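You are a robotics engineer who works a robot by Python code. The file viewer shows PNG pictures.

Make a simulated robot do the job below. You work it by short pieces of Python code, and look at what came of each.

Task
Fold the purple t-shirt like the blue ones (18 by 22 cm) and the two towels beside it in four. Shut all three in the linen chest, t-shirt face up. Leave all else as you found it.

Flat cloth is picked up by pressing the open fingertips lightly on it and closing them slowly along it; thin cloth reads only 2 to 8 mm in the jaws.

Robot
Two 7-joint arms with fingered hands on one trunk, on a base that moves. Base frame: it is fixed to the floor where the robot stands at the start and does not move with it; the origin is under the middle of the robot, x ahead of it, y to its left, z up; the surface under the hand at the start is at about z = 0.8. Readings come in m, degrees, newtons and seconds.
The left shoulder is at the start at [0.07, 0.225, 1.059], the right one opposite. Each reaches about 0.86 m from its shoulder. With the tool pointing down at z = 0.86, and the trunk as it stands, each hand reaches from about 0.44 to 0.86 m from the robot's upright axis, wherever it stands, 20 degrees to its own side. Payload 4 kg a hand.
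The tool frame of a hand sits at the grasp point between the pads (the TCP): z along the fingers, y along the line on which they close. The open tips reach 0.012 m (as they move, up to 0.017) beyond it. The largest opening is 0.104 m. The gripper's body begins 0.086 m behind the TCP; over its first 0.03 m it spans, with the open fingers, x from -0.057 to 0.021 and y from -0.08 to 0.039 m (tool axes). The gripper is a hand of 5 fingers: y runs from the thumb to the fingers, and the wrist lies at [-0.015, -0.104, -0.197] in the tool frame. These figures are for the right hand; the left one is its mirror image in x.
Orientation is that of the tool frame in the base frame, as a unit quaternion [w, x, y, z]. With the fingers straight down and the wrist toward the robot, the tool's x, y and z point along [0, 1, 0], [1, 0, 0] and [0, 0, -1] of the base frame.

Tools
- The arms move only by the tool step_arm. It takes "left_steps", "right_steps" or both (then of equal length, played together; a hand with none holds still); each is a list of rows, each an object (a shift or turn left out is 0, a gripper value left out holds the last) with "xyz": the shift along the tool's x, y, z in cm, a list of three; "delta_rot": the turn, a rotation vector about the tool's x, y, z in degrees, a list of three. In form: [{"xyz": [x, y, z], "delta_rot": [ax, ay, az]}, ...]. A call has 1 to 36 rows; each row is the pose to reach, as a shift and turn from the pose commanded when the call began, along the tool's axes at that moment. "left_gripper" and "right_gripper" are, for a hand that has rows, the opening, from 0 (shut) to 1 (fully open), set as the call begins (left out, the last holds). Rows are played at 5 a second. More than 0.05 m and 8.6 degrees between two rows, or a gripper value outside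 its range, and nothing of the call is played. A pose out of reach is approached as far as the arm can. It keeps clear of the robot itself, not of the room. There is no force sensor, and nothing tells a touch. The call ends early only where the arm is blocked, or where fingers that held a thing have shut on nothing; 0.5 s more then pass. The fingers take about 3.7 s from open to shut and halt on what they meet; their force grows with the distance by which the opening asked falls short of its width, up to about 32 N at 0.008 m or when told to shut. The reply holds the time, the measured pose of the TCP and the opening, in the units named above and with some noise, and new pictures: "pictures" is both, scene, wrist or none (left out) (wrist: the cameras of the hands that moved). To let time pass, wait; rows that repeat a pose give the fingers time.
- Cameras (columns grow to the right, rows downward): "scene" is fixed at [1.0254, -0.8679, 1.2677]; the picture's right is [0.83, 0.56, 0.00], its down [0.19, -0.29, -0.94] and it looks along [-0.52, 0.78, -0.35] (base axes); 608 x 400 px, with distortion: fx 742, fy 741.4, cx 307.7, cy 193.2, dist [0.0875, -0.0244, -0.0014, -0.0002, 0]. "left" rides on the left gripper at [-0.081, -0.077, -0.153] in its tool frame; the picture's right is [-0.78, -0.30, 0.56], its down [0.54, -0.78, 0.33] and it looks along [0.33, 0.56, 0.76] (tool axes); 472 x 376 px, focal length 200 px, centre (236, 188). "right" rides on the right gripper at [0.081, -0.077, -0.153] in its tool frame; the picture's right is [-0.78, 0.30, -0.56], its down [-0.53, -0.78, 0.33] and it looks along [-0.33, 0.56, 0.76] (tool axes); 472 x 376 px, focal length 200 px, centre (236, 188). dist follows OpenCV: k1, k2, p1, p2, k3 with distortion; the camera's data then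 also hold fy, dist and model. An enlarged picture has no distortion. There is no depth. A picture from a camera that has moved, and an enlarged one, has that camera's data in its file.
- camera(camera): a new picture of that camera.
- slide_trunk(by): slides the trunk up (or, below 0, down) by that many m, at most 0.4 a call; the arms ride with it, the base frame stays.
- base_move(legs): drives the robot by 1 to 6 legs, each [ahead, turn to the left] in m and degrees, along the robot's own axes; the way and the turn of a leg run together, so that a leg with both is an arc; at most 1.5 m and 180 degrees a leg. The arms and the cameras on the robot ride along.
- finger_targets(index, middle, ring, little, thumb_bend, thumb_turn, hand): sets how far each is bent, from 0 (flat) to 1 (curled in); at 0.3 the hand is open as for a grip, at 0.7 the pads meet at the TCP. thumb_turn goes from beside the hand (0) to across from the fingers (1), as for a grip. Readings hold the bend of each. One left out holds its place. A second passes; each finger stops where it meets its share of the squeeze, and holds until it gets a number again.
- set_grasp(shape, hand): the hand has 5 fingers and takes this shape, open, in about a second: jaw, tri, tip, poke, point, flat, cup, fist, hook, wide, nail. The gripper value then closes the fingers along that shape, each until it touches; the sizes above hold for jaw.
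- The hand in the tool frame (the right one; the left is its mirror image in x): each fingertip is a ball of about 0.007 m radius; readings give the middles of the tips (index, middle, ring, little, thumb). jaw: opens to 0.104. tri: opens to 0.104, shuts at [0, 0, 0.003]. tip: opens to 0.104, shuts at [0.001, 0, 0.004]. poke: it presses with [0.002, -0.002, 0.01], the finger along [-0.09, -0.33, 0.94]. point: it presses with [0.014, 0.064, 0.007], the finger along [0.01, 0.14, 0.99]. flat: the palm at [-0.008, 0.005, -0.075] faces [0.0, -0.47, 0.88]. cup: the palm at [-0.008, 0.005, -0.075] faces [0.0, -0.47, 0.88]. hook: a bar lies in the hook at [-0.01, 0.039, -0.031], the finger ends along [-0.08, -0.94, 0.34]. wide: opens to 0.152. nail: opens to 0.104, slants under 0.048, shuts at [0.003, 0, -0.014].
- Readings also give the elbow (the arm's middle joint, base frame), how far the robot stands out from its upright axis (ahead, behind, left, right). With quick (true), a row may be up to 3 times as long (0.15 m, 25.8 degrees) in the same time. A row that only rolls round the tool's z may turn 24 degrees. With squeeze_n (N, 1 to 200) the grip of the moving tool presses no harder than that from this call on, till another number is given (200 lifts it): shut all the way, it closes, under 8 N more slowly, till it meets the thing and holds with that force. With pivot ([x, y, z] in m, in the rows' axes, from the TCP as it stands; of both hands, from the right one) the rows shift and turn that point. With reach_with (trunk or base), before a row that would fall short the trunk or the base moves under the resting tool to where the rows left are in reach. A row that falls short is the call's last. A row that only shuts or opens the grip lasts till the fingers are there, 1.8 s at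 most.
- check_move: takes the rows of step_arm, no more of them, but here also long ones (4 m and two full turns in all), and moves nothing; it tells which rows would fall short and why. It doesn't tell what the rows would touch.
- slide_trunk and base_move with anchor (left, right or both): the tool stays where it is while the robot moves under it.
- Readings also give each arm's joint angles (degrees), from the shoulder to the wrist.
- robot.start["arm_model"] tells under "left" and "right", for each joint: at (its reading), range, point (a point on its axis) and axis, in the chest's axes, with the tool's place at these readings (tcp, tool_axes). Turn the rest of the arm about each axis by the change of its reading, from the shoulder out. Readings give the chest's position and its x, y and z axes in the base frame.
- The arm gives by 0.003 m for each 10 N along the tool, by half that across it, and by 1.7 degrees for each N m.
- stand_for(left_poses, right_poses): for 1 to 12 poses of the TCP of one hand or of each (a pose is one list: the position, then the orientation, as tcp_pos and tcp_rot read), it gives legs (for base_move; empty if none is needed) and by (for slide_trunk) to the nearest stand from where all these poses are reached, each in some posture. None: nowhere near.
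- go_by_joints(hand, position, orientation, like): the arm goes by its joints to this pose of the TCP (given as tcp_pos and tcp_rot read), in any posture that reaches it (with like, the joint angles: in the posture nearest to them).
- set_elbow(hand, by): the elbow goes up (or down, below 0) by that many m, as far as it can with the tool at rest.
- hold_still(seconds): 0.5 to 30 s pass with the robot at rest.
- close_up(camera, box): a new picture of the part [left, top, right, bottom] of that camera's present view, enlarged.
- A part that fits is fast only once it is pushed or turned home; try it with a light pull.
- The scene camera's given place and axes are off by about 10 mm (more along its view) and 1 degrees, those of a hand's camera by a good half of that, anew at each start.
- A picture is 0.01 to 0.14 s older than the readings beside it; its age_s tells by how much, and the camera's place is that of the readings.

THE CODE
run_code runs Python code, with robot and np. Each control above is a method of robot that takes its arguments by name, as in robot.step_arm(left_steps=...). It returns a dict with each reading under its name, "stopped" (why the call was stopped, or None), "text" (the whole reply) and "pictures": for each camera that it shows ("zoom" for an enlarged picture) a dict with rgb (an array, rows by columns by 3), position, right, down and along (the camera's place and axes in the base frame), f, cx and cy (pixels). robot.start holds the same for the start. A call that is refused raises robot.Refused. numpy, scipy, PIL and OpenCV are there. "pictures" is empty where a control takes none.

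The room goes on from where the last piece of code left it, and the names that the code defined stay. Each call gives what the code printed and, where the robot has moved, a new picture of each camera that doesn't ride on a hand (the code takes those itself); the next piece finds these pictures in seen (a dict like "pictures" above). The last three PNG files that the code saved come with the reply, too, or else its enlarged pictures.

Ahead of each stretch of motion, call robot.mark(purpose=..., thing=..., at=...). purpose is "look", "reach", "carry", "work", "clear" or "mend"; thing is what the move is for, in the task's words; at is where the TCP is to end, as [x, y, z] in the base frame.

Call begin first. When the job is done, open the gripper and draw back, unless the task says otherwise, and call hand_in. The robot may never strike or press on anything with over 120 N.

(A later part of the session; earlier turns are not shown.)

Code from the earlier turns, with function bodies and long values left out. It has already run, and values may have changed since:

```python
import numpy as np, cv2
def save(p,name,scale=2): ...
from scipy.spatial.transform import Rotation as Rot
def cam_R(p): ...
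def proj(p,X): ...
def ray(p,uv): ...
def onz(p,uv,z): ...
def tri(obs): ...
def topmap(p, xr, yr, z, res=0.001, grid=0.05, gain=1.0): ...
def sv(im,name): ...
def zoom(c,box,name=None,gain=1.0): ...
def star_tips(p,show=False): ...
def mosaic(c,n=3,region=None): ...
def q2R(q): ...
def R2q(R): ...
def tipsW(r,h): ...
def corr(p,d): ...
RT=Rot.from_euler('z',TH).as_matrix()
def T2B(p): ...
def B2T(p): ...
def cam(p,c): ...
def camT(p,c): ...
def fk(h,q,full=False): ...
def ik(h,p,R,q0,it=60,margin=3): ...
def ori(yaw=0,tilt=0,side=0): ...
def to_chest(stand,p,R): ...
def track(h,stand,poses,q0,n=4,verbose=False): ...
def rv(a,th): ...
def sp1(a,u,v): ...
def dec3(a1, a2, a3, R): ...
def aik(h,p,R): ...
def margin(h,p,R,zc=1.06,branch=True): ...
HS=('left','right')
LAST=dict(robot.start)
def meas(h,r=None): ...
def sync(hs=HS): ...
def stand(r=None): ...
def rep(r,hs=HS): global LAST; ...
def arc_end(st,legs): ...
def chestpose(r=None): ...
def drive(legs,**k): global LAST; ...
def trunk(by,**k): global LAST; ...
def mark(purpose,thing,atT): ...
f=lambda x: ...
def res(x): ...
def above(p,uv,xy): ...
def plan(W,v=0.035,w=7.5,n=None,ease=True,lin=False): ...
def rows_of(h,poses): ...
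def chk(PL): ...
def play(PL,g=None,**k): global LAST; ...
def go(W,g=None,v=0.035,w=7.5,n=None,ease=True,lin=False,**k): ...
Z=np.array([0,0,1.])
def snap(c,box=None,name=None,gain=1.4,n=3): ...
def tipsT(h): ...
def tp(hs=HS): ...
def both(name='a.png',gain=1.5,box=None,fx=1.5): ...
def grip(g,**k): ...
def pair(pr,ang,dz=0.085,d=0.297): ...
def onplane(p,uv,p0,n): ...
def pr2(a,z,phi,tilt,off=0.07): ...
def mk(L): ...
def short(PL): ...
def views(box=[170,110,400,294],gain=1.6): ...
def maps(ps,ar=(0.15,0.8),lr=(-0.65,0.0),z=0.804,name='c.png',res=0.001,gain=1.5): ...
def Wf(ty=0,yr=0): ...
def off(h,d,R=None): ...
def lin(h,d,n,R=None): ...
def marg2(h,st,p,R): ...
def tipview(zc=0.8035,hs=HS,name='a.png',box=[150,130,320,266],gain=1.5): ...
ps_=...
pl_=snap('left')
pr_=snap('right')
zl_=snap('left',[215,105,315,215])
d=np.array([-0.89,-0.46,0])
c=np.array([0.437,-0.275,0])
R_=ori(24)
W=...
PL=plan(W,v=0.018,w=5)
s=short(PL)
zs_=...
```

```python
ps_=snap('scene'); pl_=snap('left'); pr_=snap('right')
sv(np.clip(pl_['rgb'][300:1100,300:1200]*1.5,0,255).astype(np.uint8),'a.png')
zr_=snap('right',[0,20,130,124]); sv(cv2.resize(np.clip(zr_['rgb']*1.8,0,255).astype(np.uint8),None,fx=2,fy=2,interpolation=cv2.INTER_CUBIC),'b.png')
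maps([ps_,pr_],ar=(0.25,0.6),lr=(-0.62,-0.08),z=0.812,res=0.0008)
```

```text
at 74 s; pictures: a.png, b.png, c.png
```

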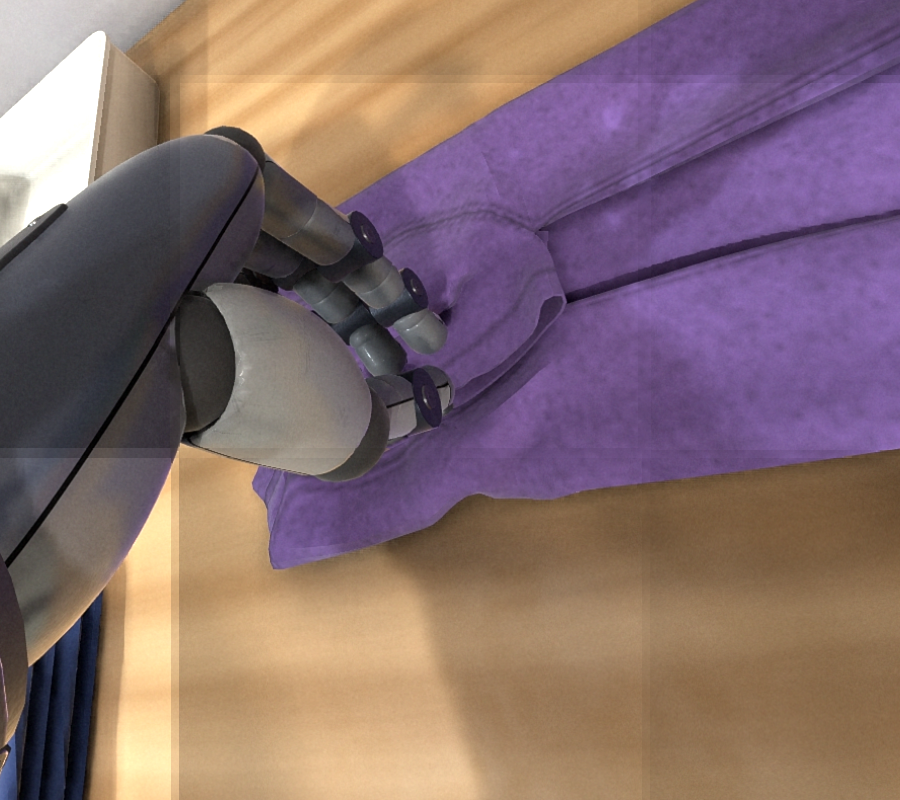

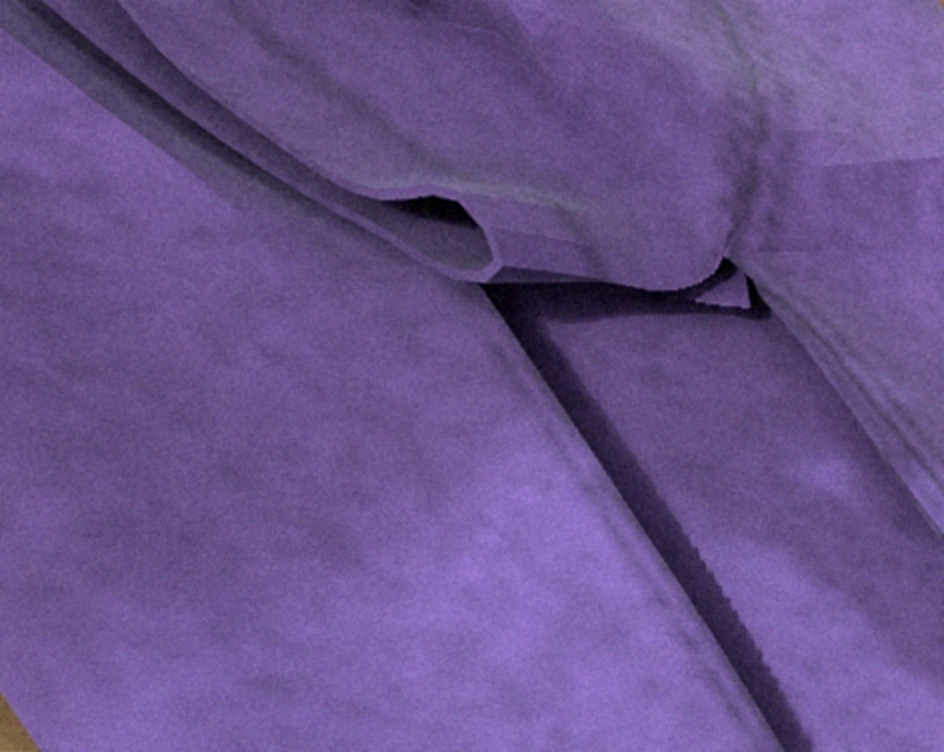

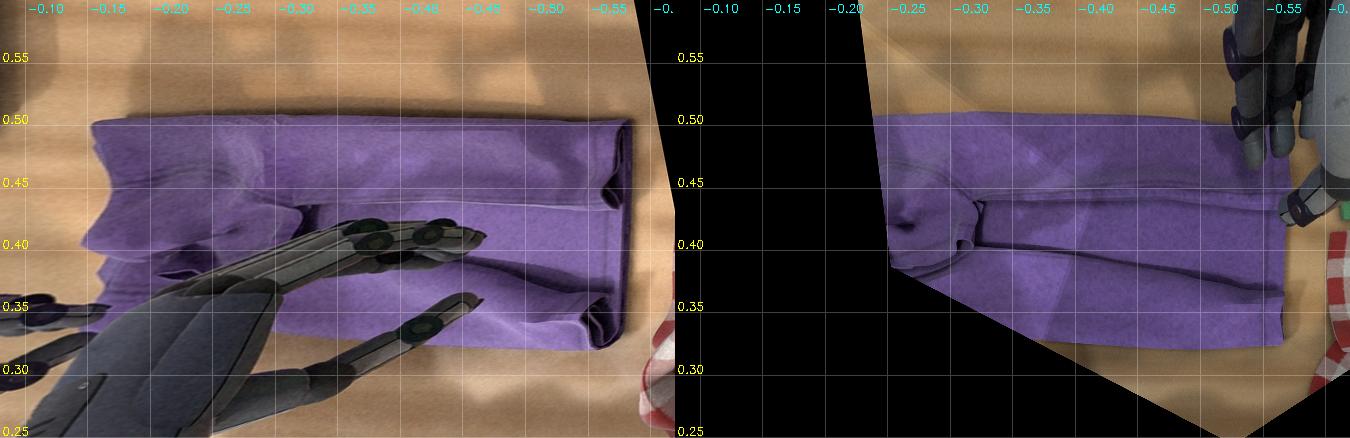

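```python
def emu(st,p,R):
    """pose that, from the present stand, is what (p,R) would be from stand st"""
    pc,Rc=to_chest(st,p,R); s=stand(); Rz=Rot.from_euler('z',s[2],degrees=True).as_matrix()
    return Rz@pc+[s[0],s[1],s[3]],Rz@Rc
def trial(W,st=None):
    st=st or stand(); st=tuple(st[:3])+(stand()[3],) if len(st)==3 else st
    PL={h:[emu(st,p,R) for p,R in W[h]] for h in W}
    return short(PL)
def halfW(yl,yr,tl,tr):
    return {'left':[([0.487,-0.548,0.87],ori(yl)),([0.487,-0.548,0.812],ori(yl)),([0.488,-0.49,0.93],ori(yl)),([0.489,-0.36,0.99],ori(yl,tl/2)),([0.49,-0.23,0.95],ori(yl,tl)),([0.492,-0.175,0.86],ori(yl,tl))],
    'right':[([0.338,-0.545,0.87],ori(yr)),([0.338,-0.545,0.812],ori(yr)),([0.34,-0.49,0.93],ori(yr)),([0.341,-0.36,0.99],ori(yr,tr/2)),([0.343,-0.23,0.95],ori(yr,tr)),([0.345,-0.175,0.86],ori(yr,tr))]}
for st in [stand()[:3],(-0.05,-0.295,-7),(-0.09,-0.293,-10)]:
    for a in [(-90,90,35,0),(-80,80,35,-15),(-90,100,35,-20)]:
        W=halfW(*a); print(np.round(st,2),a,[[marg2(h,tuple(st)+(1.1,),p,R) for p,R in W[h]] for h in HS]); print('    ',trial(W,st))
```

```text
[-0.09 -0.29  0.31] (-90, 90, 35, 0) [[-1, -1, -1, 42, 44, 40], [33, 35, 30, 30, 23, 21]]
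     left hand would fall short: row 1, 2, 3 (row 1: the arm would meet the robot's body; short by 0.012 m and 4.0 degrees; another posture of the arm reaches the last pose; with reach_with the robot looks for a place from which the rows are in reach) | right hand would fall short: row 1, 2, 3, 4, 5, 6 (row 1: joint 7 at its end (1 is at the shoulder); short by 0.05 m and 49.0 degrees; the last pose is in reach with the trunk moved by -0.05 m; with reach_with the robot looks for a place from which the rows are in reach)
[-0.09 -0.29  0.31] (-80, 80, 35, -15) [[-1, -1, 15, 46, 52, 49], [29, 31, 26, 18, 7, 11]]
     left hand would fall short: row 1, 2 (row 1: the arm would meet the robot's body; short by 0.003 m and 1.0 degrees; another posture of the arm reaches the last pose; with reach_with the robot looks for a place from which the rows are in reach) | right hand would fall short: row 1, 2, 3, 4, 5, 6 (row 1: joint 7 at its end (1 is at the shoulder); short by 0.052 m and 41.0 degrees; the last pose is in reach with the trunk moved by -0.1 m; with reach_with the robot looks for a place from which the rows are in reach)
[-0.09 -0.29  0.31] (-90, 100, 35, -20) [[-1, -1, -1, 42, 44, 40], [37, 39, 34, 33, 26, 18]]
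     left hand would fall short: row 1, 2, 3 (row 1: the arm would meet the robot's body; short by 0.012 m and 4.0 degrees; another posture of the arm reaches the last pose; with reach_with the robot looks for a place from which the rows are in reach) | right hand would fall short: row 1, 2, 3, 4, 5, 6 (row 1: joint 7 at its end (1 is at the shoulder); short by 0.053 m and 59.0 degrees; another posture of the arm reaches the last pose; with reach_with the robot looks for a place from which the rows are in reach)
[-0.05 -0.3  -7.  ] (-90, 90, 35, 0) [[19, 18, 30, 52, 47, 42], [30, 32, 27, 29, 26, 18]]
     right hand would fall short: row 1, 2, 3, 4, 5, 6 (row 1: joint 7 at its end (1 is at the shoulder); short by 0.077 m and 56.0 degrees; the last pose is in reach with the trunk moved by 0.15 m; with reach_with the robot looks for a place from which the rows are in reach)
[-0.05 -0.3  -7.  ] (-80, 80, 35, -15) [[20, 20, 31, 46, 41, 48], [26, 28, 23, 19, 6, 1]]
     right hand would fall short: row 1, 2, 3, 4, 5 (row 1: joint 7 at its end (1 is at the shoulder); short by 0.072 m and 45.0 degrees; the last pose is in reach with the trunk moved by 0.15 m; with reach_with the robot looks for a place from which the rows are in reach)
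[-0.05 -0.3  -7.  ] (-90, 100, 35, -20) [[19, 18, 30, 52, 47, 42], [34, 36, 31, 33, 21, 11]]
     right hand would fall short: row 1, 2, 3, 4, 5, 6 (row 1: joint 7 at its end (1 is at the shoulder); short by 0.08 m and 67.0 degrees; the last pose is in reach with the trunk moved by 0.1 m; with reach_with the robot looks for a place from which the rows are in reach)
[ -0.09  -0.29 -10.  ] (-90, 90, 35, 0) [[19, 17, 31, 53, 45, 40], [42, 44, 39, 36, 29, 20]]
     right hand would fall short: row 1, 2, 3, 4, 5, 6 (row 1: joint 7 at its end (1 is at the shoulder); short by 0.067 m and 58.0 degrees; the last pose is in reach with the trunk moved by 0.25 m; with reach_with the robot looks for a place from which the rows are in reach)
[ -0.09  -0.29 -10.  ] (-80, 80, 35, -15) [[21, 20, 33, 52, 48, 49], [37, 40, 35, 25, 16, -1]]
     right hand would fall short: row 1, 2, 3, 4, 5, 6 (row 1: joint 7 at its end (1 is at the shoulder); short by 0.065 m and 49.0 degrees; the last pose is in reach with the trunk moved by 0.15 m; with reach_with the robot looks for a place from which the rows are in reach)
[ -0.09  -0.29 -10.  ] (-90, 100, 35, -20) [[19, 17, 31, 53, 45, 40], [45, 47, 43, 38, 21, -1]]
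     right hand would fall short: row 1, 2, 3, 4, 5, 6 (row 1: joint 7 at its end (1 is at the shoulder); short by 0.071 m and 70.0 degrees; the last pose is in reach with the trunk moved by 0.1 m; with reach_with the robot looks for a place from which the rows are in reach)
at 74 s; pictures: scene
```

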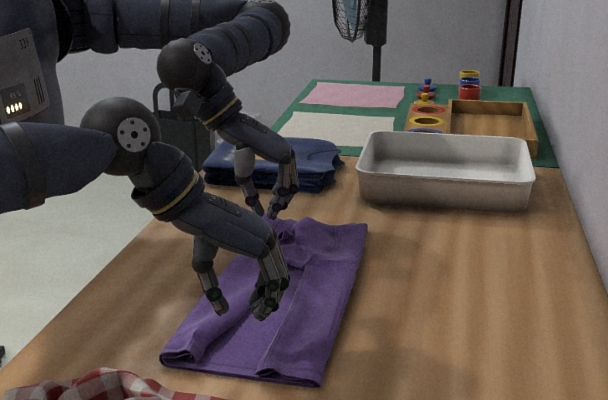

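```python
def best(h,st,p,R,ez=0.0):
    Q,E,m=aik(h,*to_chest(st,p,R)); sg=1 if h=='left' else -1
    ok=(E[:,2]+st[3]>0.92)&(E[:,1]*sg>0.15)&(E[:,2]<0.22)&(Q[:,5]<0)
    if not ok.any(): return -1,None,None
    i=np.argmax(np.minimum(m[ok],30)-20*abs(E[ok][:,2]-ez)); return m[ok].max(),Q[ok][i],E[ok][i]
def marg2(h,st,p,R): return round(best(h,st,p,R)[0])
def joints_to(h,p,R,like=None):
    global LAST
    kw=dict(hand=h,position=[float(x) for x in T2B(p)],orientation=[float(x) for x in R2q(RT@R)])
    if like is not None: kw['like']=[float(x) for x in like]
    r=robot.go_by_joints(**kw); LAST={**LAST,**r}; sync(); rep(r); return r
mark('reach','purple t-shirt',[0.338,-0.545,0.812])
r=go({'left':[([0.47,-0.24,0.94],ori(-35))],'right':[([0.40,-0.50,0.97],ori(30))]},{'left':0.3,'right':0.3},v=0.035,w=8)
r=drive([[0,-10]])
st=stand(); pr=np.array([0.338,-0.56,0.95]); m_,q_,e_=best('right',st,pr,ori(92),-0.03); print(m_,q_.round(),e_.round(2))
try: r=joints_to('right',pr,ori(92),q_)
except robot.Refused as e: print('refused',e)
print(trial(halfW(-90,92,35,0)))
```

```text
t=76.1 stopped: None stand [-0.091 -0.293  0.306  1.099]
   left [ 0.4704 -0.2391  0.939 ] err mm [ 0.4  0.9 -1. ] deg 0.3 w 0.0308 q [ 92  36 -86 103  72 -64  36]
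   right [ 0.399  -0.5003  0.9695] err mm [-1.  -0.3 -0.5] deg 0.4 w 0.0308 q [  74   63  -58  122 -104   76 -153]
t=77.5 stopped: None stand [-0.091 -0.294 -9.738  1.099]
   left [ 0.4714 -0.3388  0.9398] err mm [0. 0. 0.] deg 0.0 w 0.0308 q [ 92  36 -86 103  72 -64  36]
   right [ 0.3555 -0.5829  0.9686] err mm [0. 0. 0.] deg 0.0 w 0.0308 q [  74   63  -58  122 -104   76 -153]
38.04186197676154 [ 80.  55. -69. 100. 118. -83. -56.] [ 0.27 -0.48 -0.03]
t=83.1 stopped: None stand [-0.091 -0.294 -9.749  1.098]
   left [ 0.4715 -0.3385  0.9397] err mm [0. 0. 0.] deg 0.0 w 0.0308 q [ 92  36 -86 103  72 -64  36]
   right [ 0.338  -0.5605  0.9502] err mm [0. 0. 0.] deg 0.0 w 0.0308 q [ 78  54 -65 100 116 -85 -55]
every row is in reach
at 83 s; pictures: scene
```

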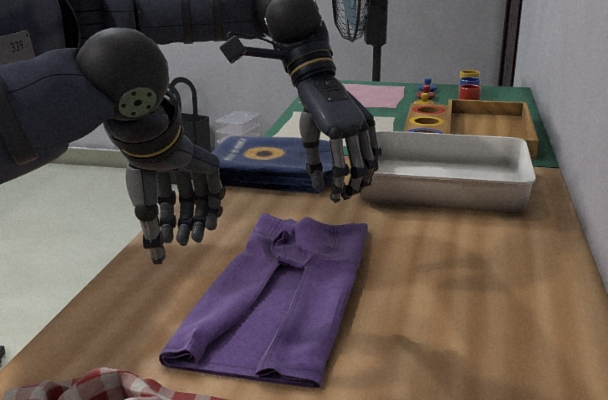

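```python
ps_=snap('scene',None,'b.png',1.4); pl_=snap('left'); pr_=snap('right')
maps([pl_,pr_],ar=(0.25,0.6),lr=(-0.62,-0.08),z=0.81,res=0.0008)
zs_=snap('scene',[140,200,400,400]); sv(cv2.resize(np.clip(zs_['rgb']*1.7,0,255).astype(np.uint8),None,fx=2,fy=2,interpolation=cv2.INTER_CUBIC),'a.png')
```

```text
at 83 s; pictures: b.png, c.png, a.png
```

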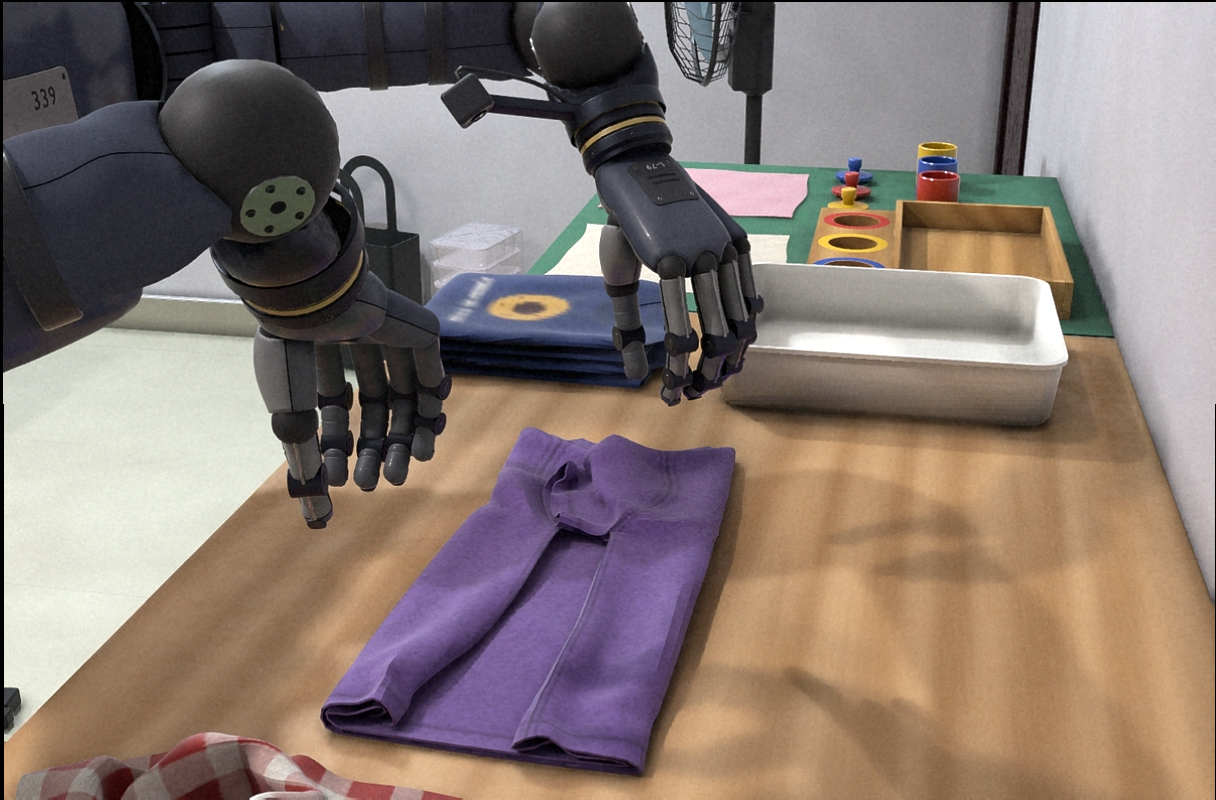

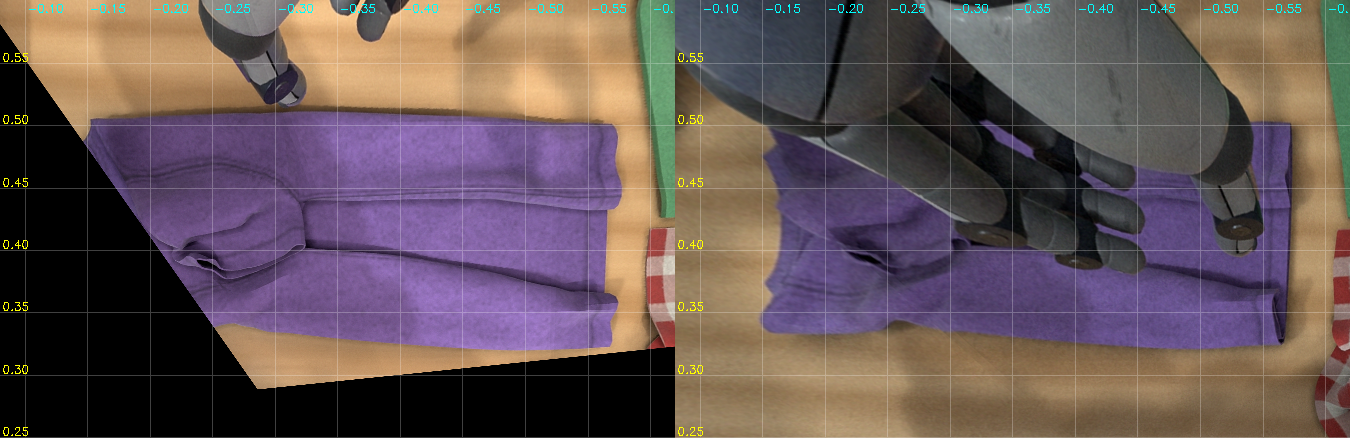

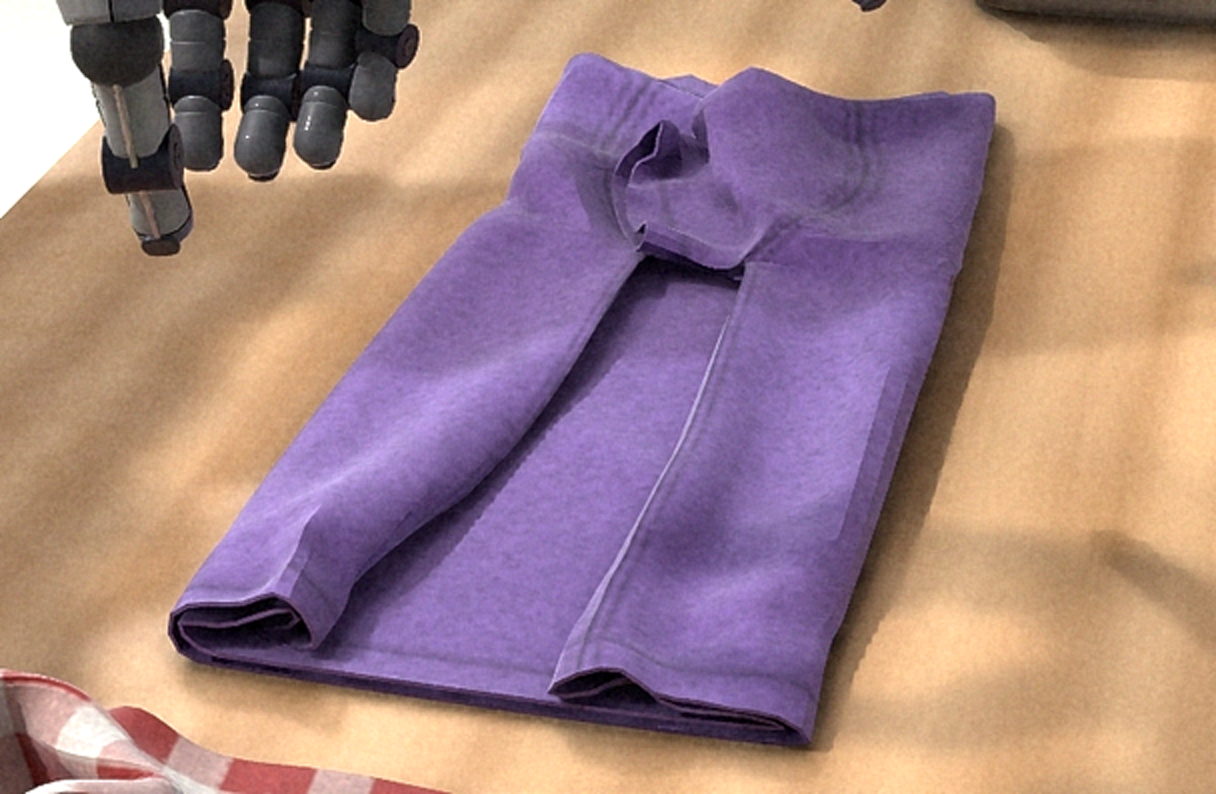

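```python
GL=np.array([0.483,-0.551,0]); GR=np.array([0.341,-0.546,0]); RL_,RR_=ori(-88,-6),ori(92,7)
PL=plan({'left':[(GL+0.89*Z+[0.005,0.02,0],RL_),(GL+0.84*Z,RL_)],'right':[(GR+0.89*Z+[-0.005,0,0],RR_),(GR+0.84*Z,RR_)]},v=0.03); s=short(PL); print(s)
if s.startswith('every'):
    r=play(PL,{'left':0.35,'right':0.35}); tipview(0.808); ps_=snap('scene',None,'b.png',1.4)
```

```text
every row is in reach
t=85.9 stopped: None stand [-0.091 -0.293 -9.749  1.101]
   left [ 0.4829 -0.5508  0.8398] err mm [-0.1  0.2 -0.2] deg 0.2 w 0.0353 q [ 82 -10 -84  39  96 -62 -34]
   right [ 0.3409 -0.5457  0.8391] err mm [-0.1  0.3 -0.9] deg 0.1 w 0.0357 q [ 62  54 -66  98 114 -73 -67]
at 86 s; pictures: scene, a.png, b.png
```

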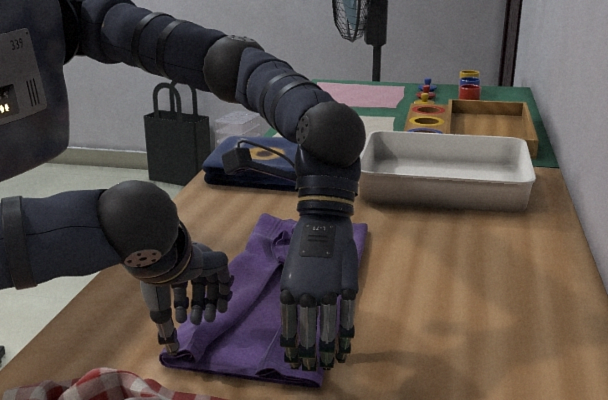

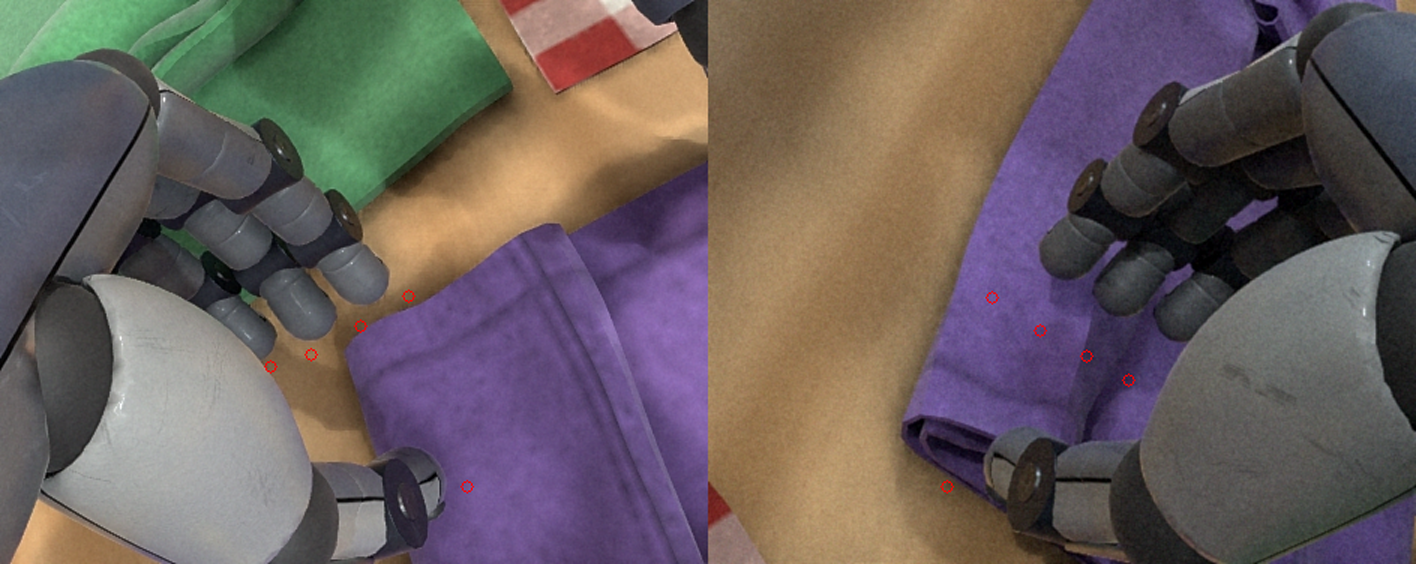

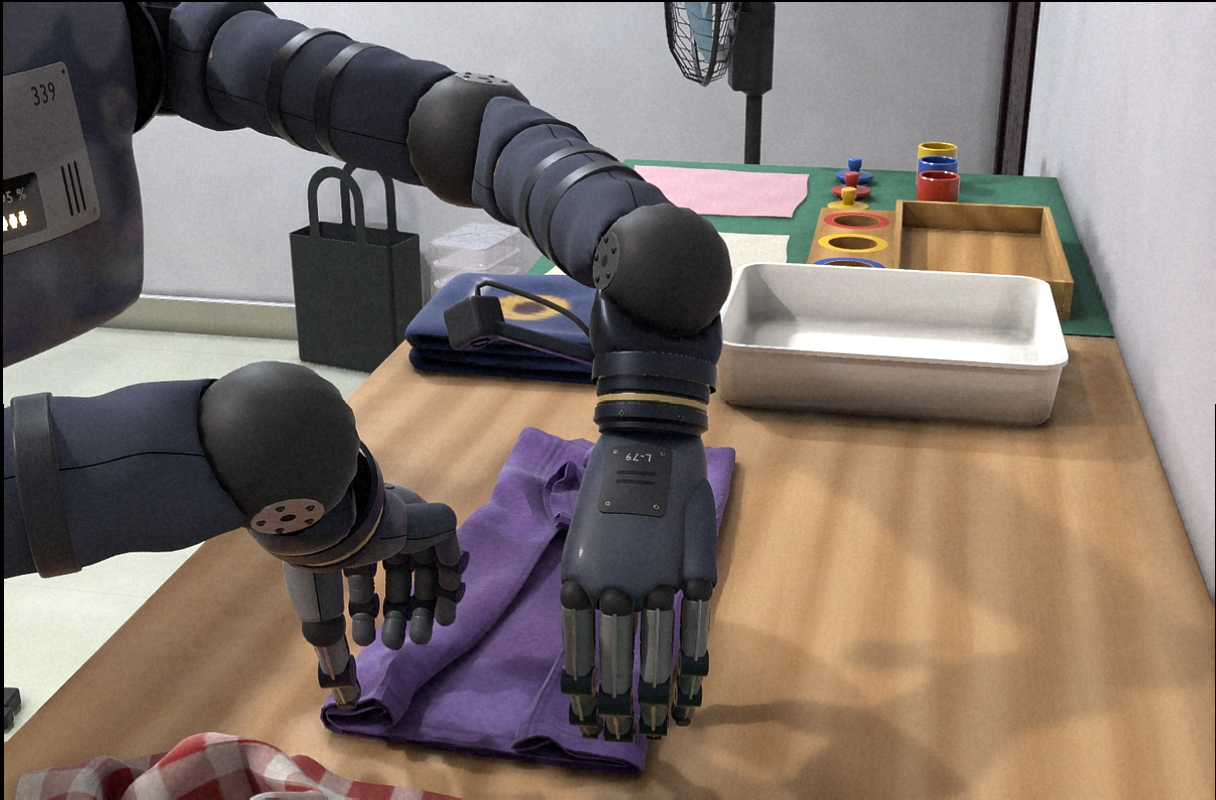

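```python
GL=GL+[0.002,0.001,0]; GR=GR+[-0.001,0.001,0]
r=go({'left':[(GL+0.811*Z,RL_)],'right':[(GR+0.811*Z,RR_)]},v=0.012); tp()
mark('work','purple t-shirt',[0.345,-0.175,0.86])
r=grip({'left':0,'right':0}); tp()
r=go({'left':[(GL+[0,0.02,0.875],ori(-88,-3))],'right':[(GR+[0,0.02,0.875],ori(92,5))]},v=0.02)
both(box=[130,100,380,300]); zs_=snap('scene',[120,220,400,400]); sv(cv2.resize(np.clip(zs_['rgb']*1.7,0,255).astype(np.uint8),None,fx=2,fy=2,interpolation=cv2.INTER_CUBIC),'b.png')
```

```text
t=87.0 stopped: None stand [-0.092 -0.293 -9.756  1.099]
   left [ 0.485  -0.5503  0.8146] err mm [-0.  -0.3  3.6] deg 0.3 w 0.0361 q [ 80 -11 -84  37  96 -60 -36]
   right [ 0.3399 -0.5442  0.8153] err mm [-0.1  0.8  4.3] deg 0.3 w 0.0365 q [ 62  54 -69  97 114 -70 -69]
     left tips z [0.8069 0.8094 0.8115 0.8235 0.8141] y [ 0.0256  0.0244  0.0261  0.0284 -0.0261] [0.56, 0.57, 0.56, 0.56, 0.56, 1.0]
     right tips z [0.8148 0.8144 0.8188 0.8311 0.8099] y [ 0.0251  0.0244  0.026   0.0285 -0.0256] [0.56, 0.56, 0.56, 0.56, 0.55, 1.0]
t=89.3 stopped: None stand [-0.092 -0.293 -9.749  1.099]
   left [ 0.4849 -0.5492  0.8138] err mm [-0.1  0.8  2.8] deg 0.2 w 0.0 q [ 80 -11 -84  37  96 -60 -36]
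   right [ 0.3399 -0.5433  0.8152] err mm [-0.1  1.7  4.2] deg 0.5 w 0.0 q [ 61  54 -69  97 114 -70 -70]
     left tips z [0.8086 0.8089 0.8141 0.8253 0.8121] y [ 0.005   0.0042  0.0006  0.0005 -0.0116] [0.68, 0.71, 0.72, 0.72, 0.68, 1.0]
     right tips z [0.8112 0.8118 0.8148 0.8273 0.8109] y [ 0.0057  0.0041  0.0016  0.002  -0.0096] [0.67, 0.71, 0.71, 0.72, 0.69, 1.0]
t=90.8 stopped: None stand [-0.091 -0.294 -9.749  1.099]
   left [ 0.4854 -0.5299  0.8756] err mm [0.4 0.1 0.6] deg 0.2 w 0.0 q [ 85  -2 -83  50  98 -62 -30]
   right [ 0.3402 -0.5247  0.8749] err mm [ 0.2  0.3 -0.1] deg 0.1 w 0.0 q [ 68  52 -67 101 113 -75 -59]
at 91 s; pictures: scene, a.png, b.png
```

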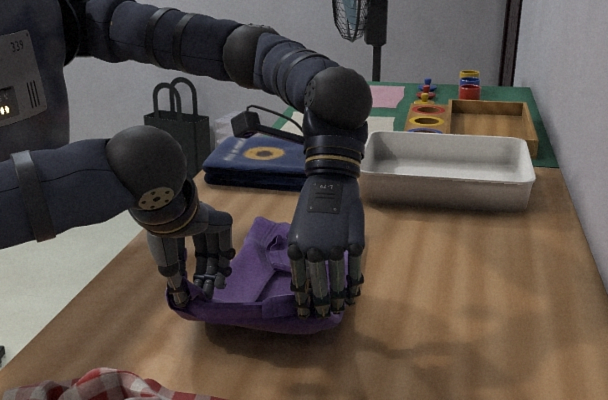

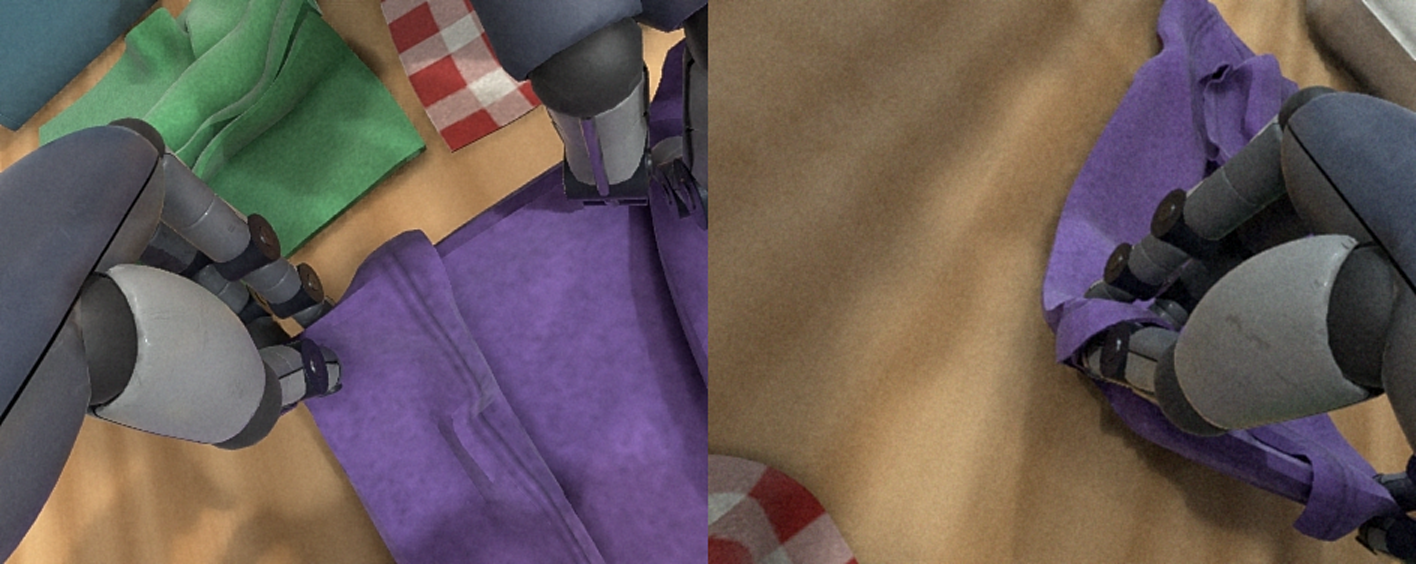

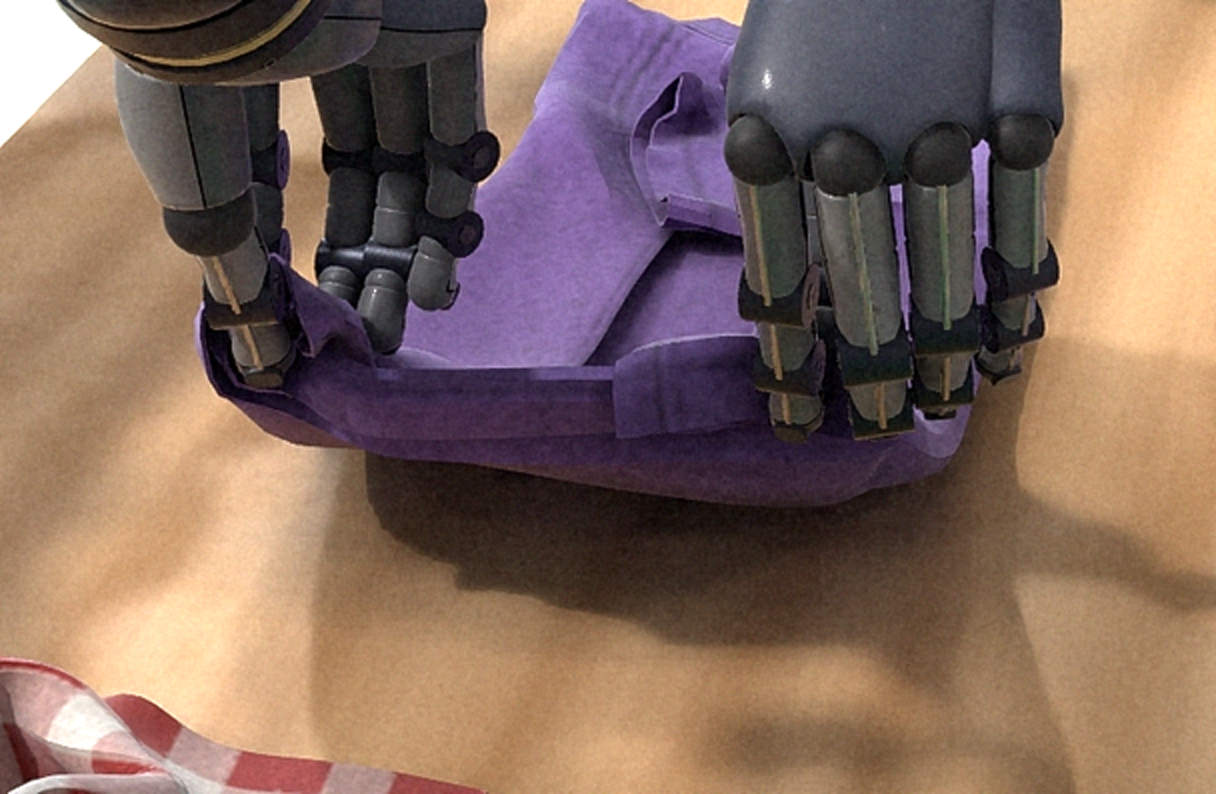

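```python
print([onz(zs_,(np.array(uv)/2),0.815).round(3) for uv in [(598,2)]])
W={'left':[([0.485,-0.465,0.935],ori(-88,5)),([0.486,-0.385,0.965],ori(-88,15)),([0.487,-0.31,0.955],ori(-88,25))],
   'right':[([0.341,-0.46,0.935],ori(92,2)),([0.342,-0.38,0.965],ori(92,-3)),([0.343,-0.305,0.955],ori(92,-8))]}
PL=plan(W,v=0.022,w=5); s=short(PL); print(len(PL['left']),s)
if s.startswith('every'):
    r=play(PL); ps_=snap('scene',None,'b.png',1.4); pl_=snap('left'); pr_=snap('right')
    sv(np.clip(np.hstack([pl_['rgb'][::2,::2],pr_['rgb'][::2,::2]])*1.6,0,255).astype(np.uint8),'a.png')
    maps([pl_,pr_],ar=(0.25,0.6),lr=(-0.62,-0.08),z=0.81,res=0.0008)
```

```text
[array([ 0.333, -0.173,  0.815])]
13 every row is in reach
t=93.8 stopped: None stand [-0.091 -0.293 -9.749  1.101]
   left [ 0.4872 -0.3092  0.9547] err mm [ 0.2  0.8 -0.3] deg 0.1 w 0.0 q [ 71  44 -64  90 117 -54 -47]
   right [ 0.3434 -0.3047  0.9547] err mm [ 0.4  0.3 -0.3] deg 0.3 w 0.0 q [ 88  17 -77  98 100 -76 -21]
at 94 s; pictures: scene, b.png, a.png, c.png
```

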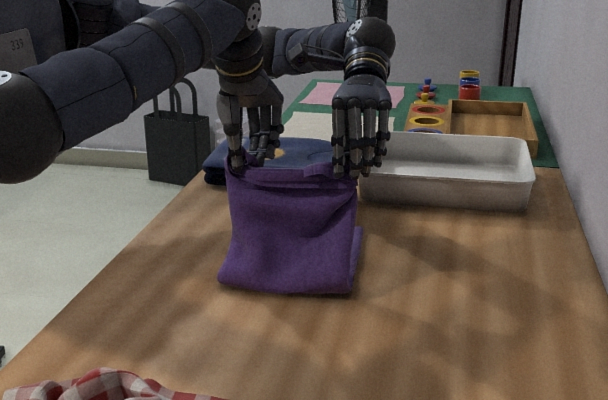

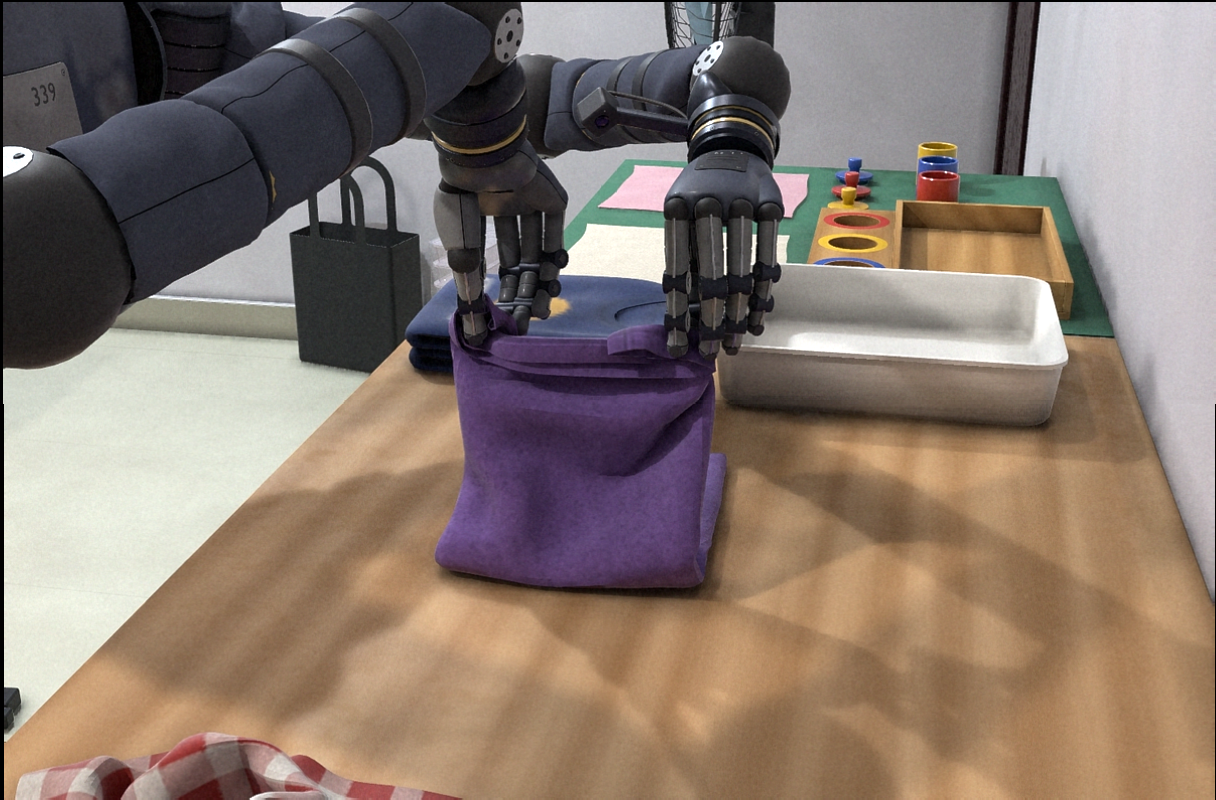

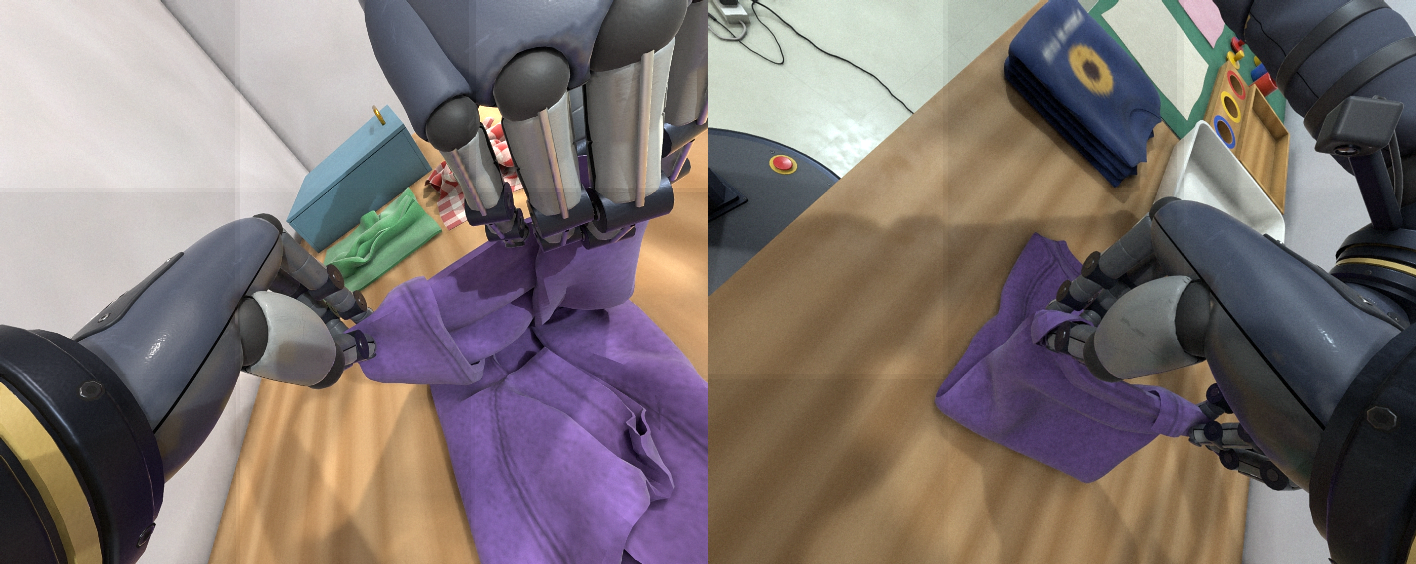

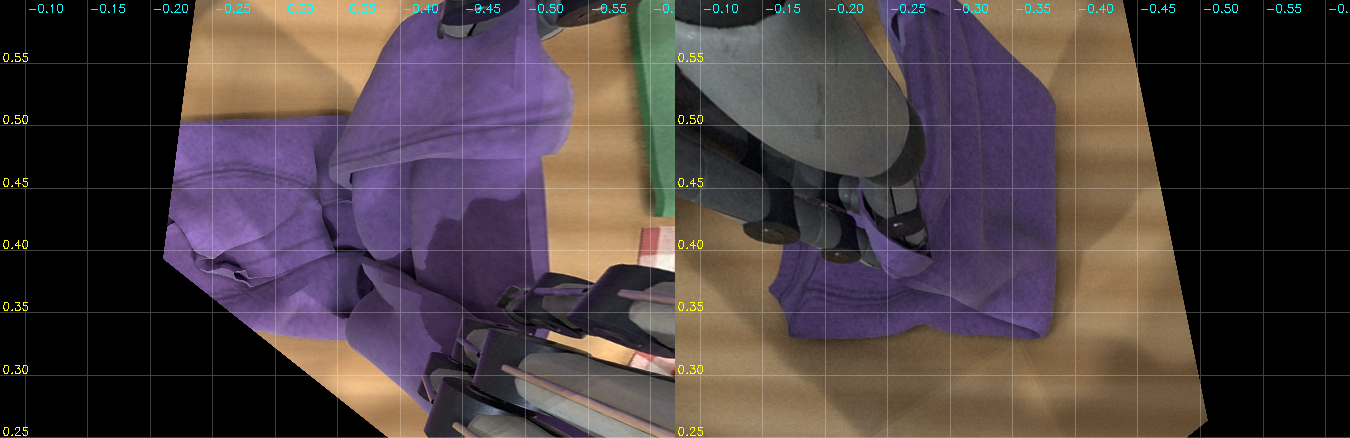

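```python
W={'left':[([0.487,-0.255,0.915],ori(-88,27)),([0.487,-0.222,0.858],ori(-88,28))],
   'right':[([0.344,-0.252,0.915],ori(92,-10)),([0.346,-0.222,0.858],ori(92,-12))]}
PL=plan(W,v=0.02,w=5); s=short(PL); print(len(PL['left']),s)
if s.startswith('every'):
    r=play(PL); ps_=snap('scene'); pl_=snap('left'); pr_=snap('right')
    zs_=snap('scene',[180,150,420,310]); sv(cv2.resize(np.clip(zs_['rgb']*1.7,0,255).astype(np.uint8),None,fx=2,fy=2,interpolation=cv2.INTER_CUBIC),'b.png')
    sv(np.clip(np.hstack([pl_['rgb'][::2,::2],pr_['rgb'][::2,::2]])*1.6,0,255).astype(np.uint8),'a.png')
    maps([ps_,pr_],ar=(0.25,0.6),lr=(-0.62,-0.08),z=0.812,res=0.0008)
```

```text
9 every row is in reach
t=96.2 stopped: None stand [-0.091 -0.293 -9.749  1.099]
   left [ 0.4873 -0.2215  0.8577] err mm [ 0.3  0.5 -0.3] deg 0.4 w 0.0 q [ 55  53 -58  86 128 -56 -70]
   right [ 0.3466 -0.2212  0.8583] err mm [0.6 0.8 0.3] deg 0.2 w 0.0 q [ 83   2 -86  88  90 -69 -18]
at 96 s; pictures: scene, b.png, a.png, c.png
```

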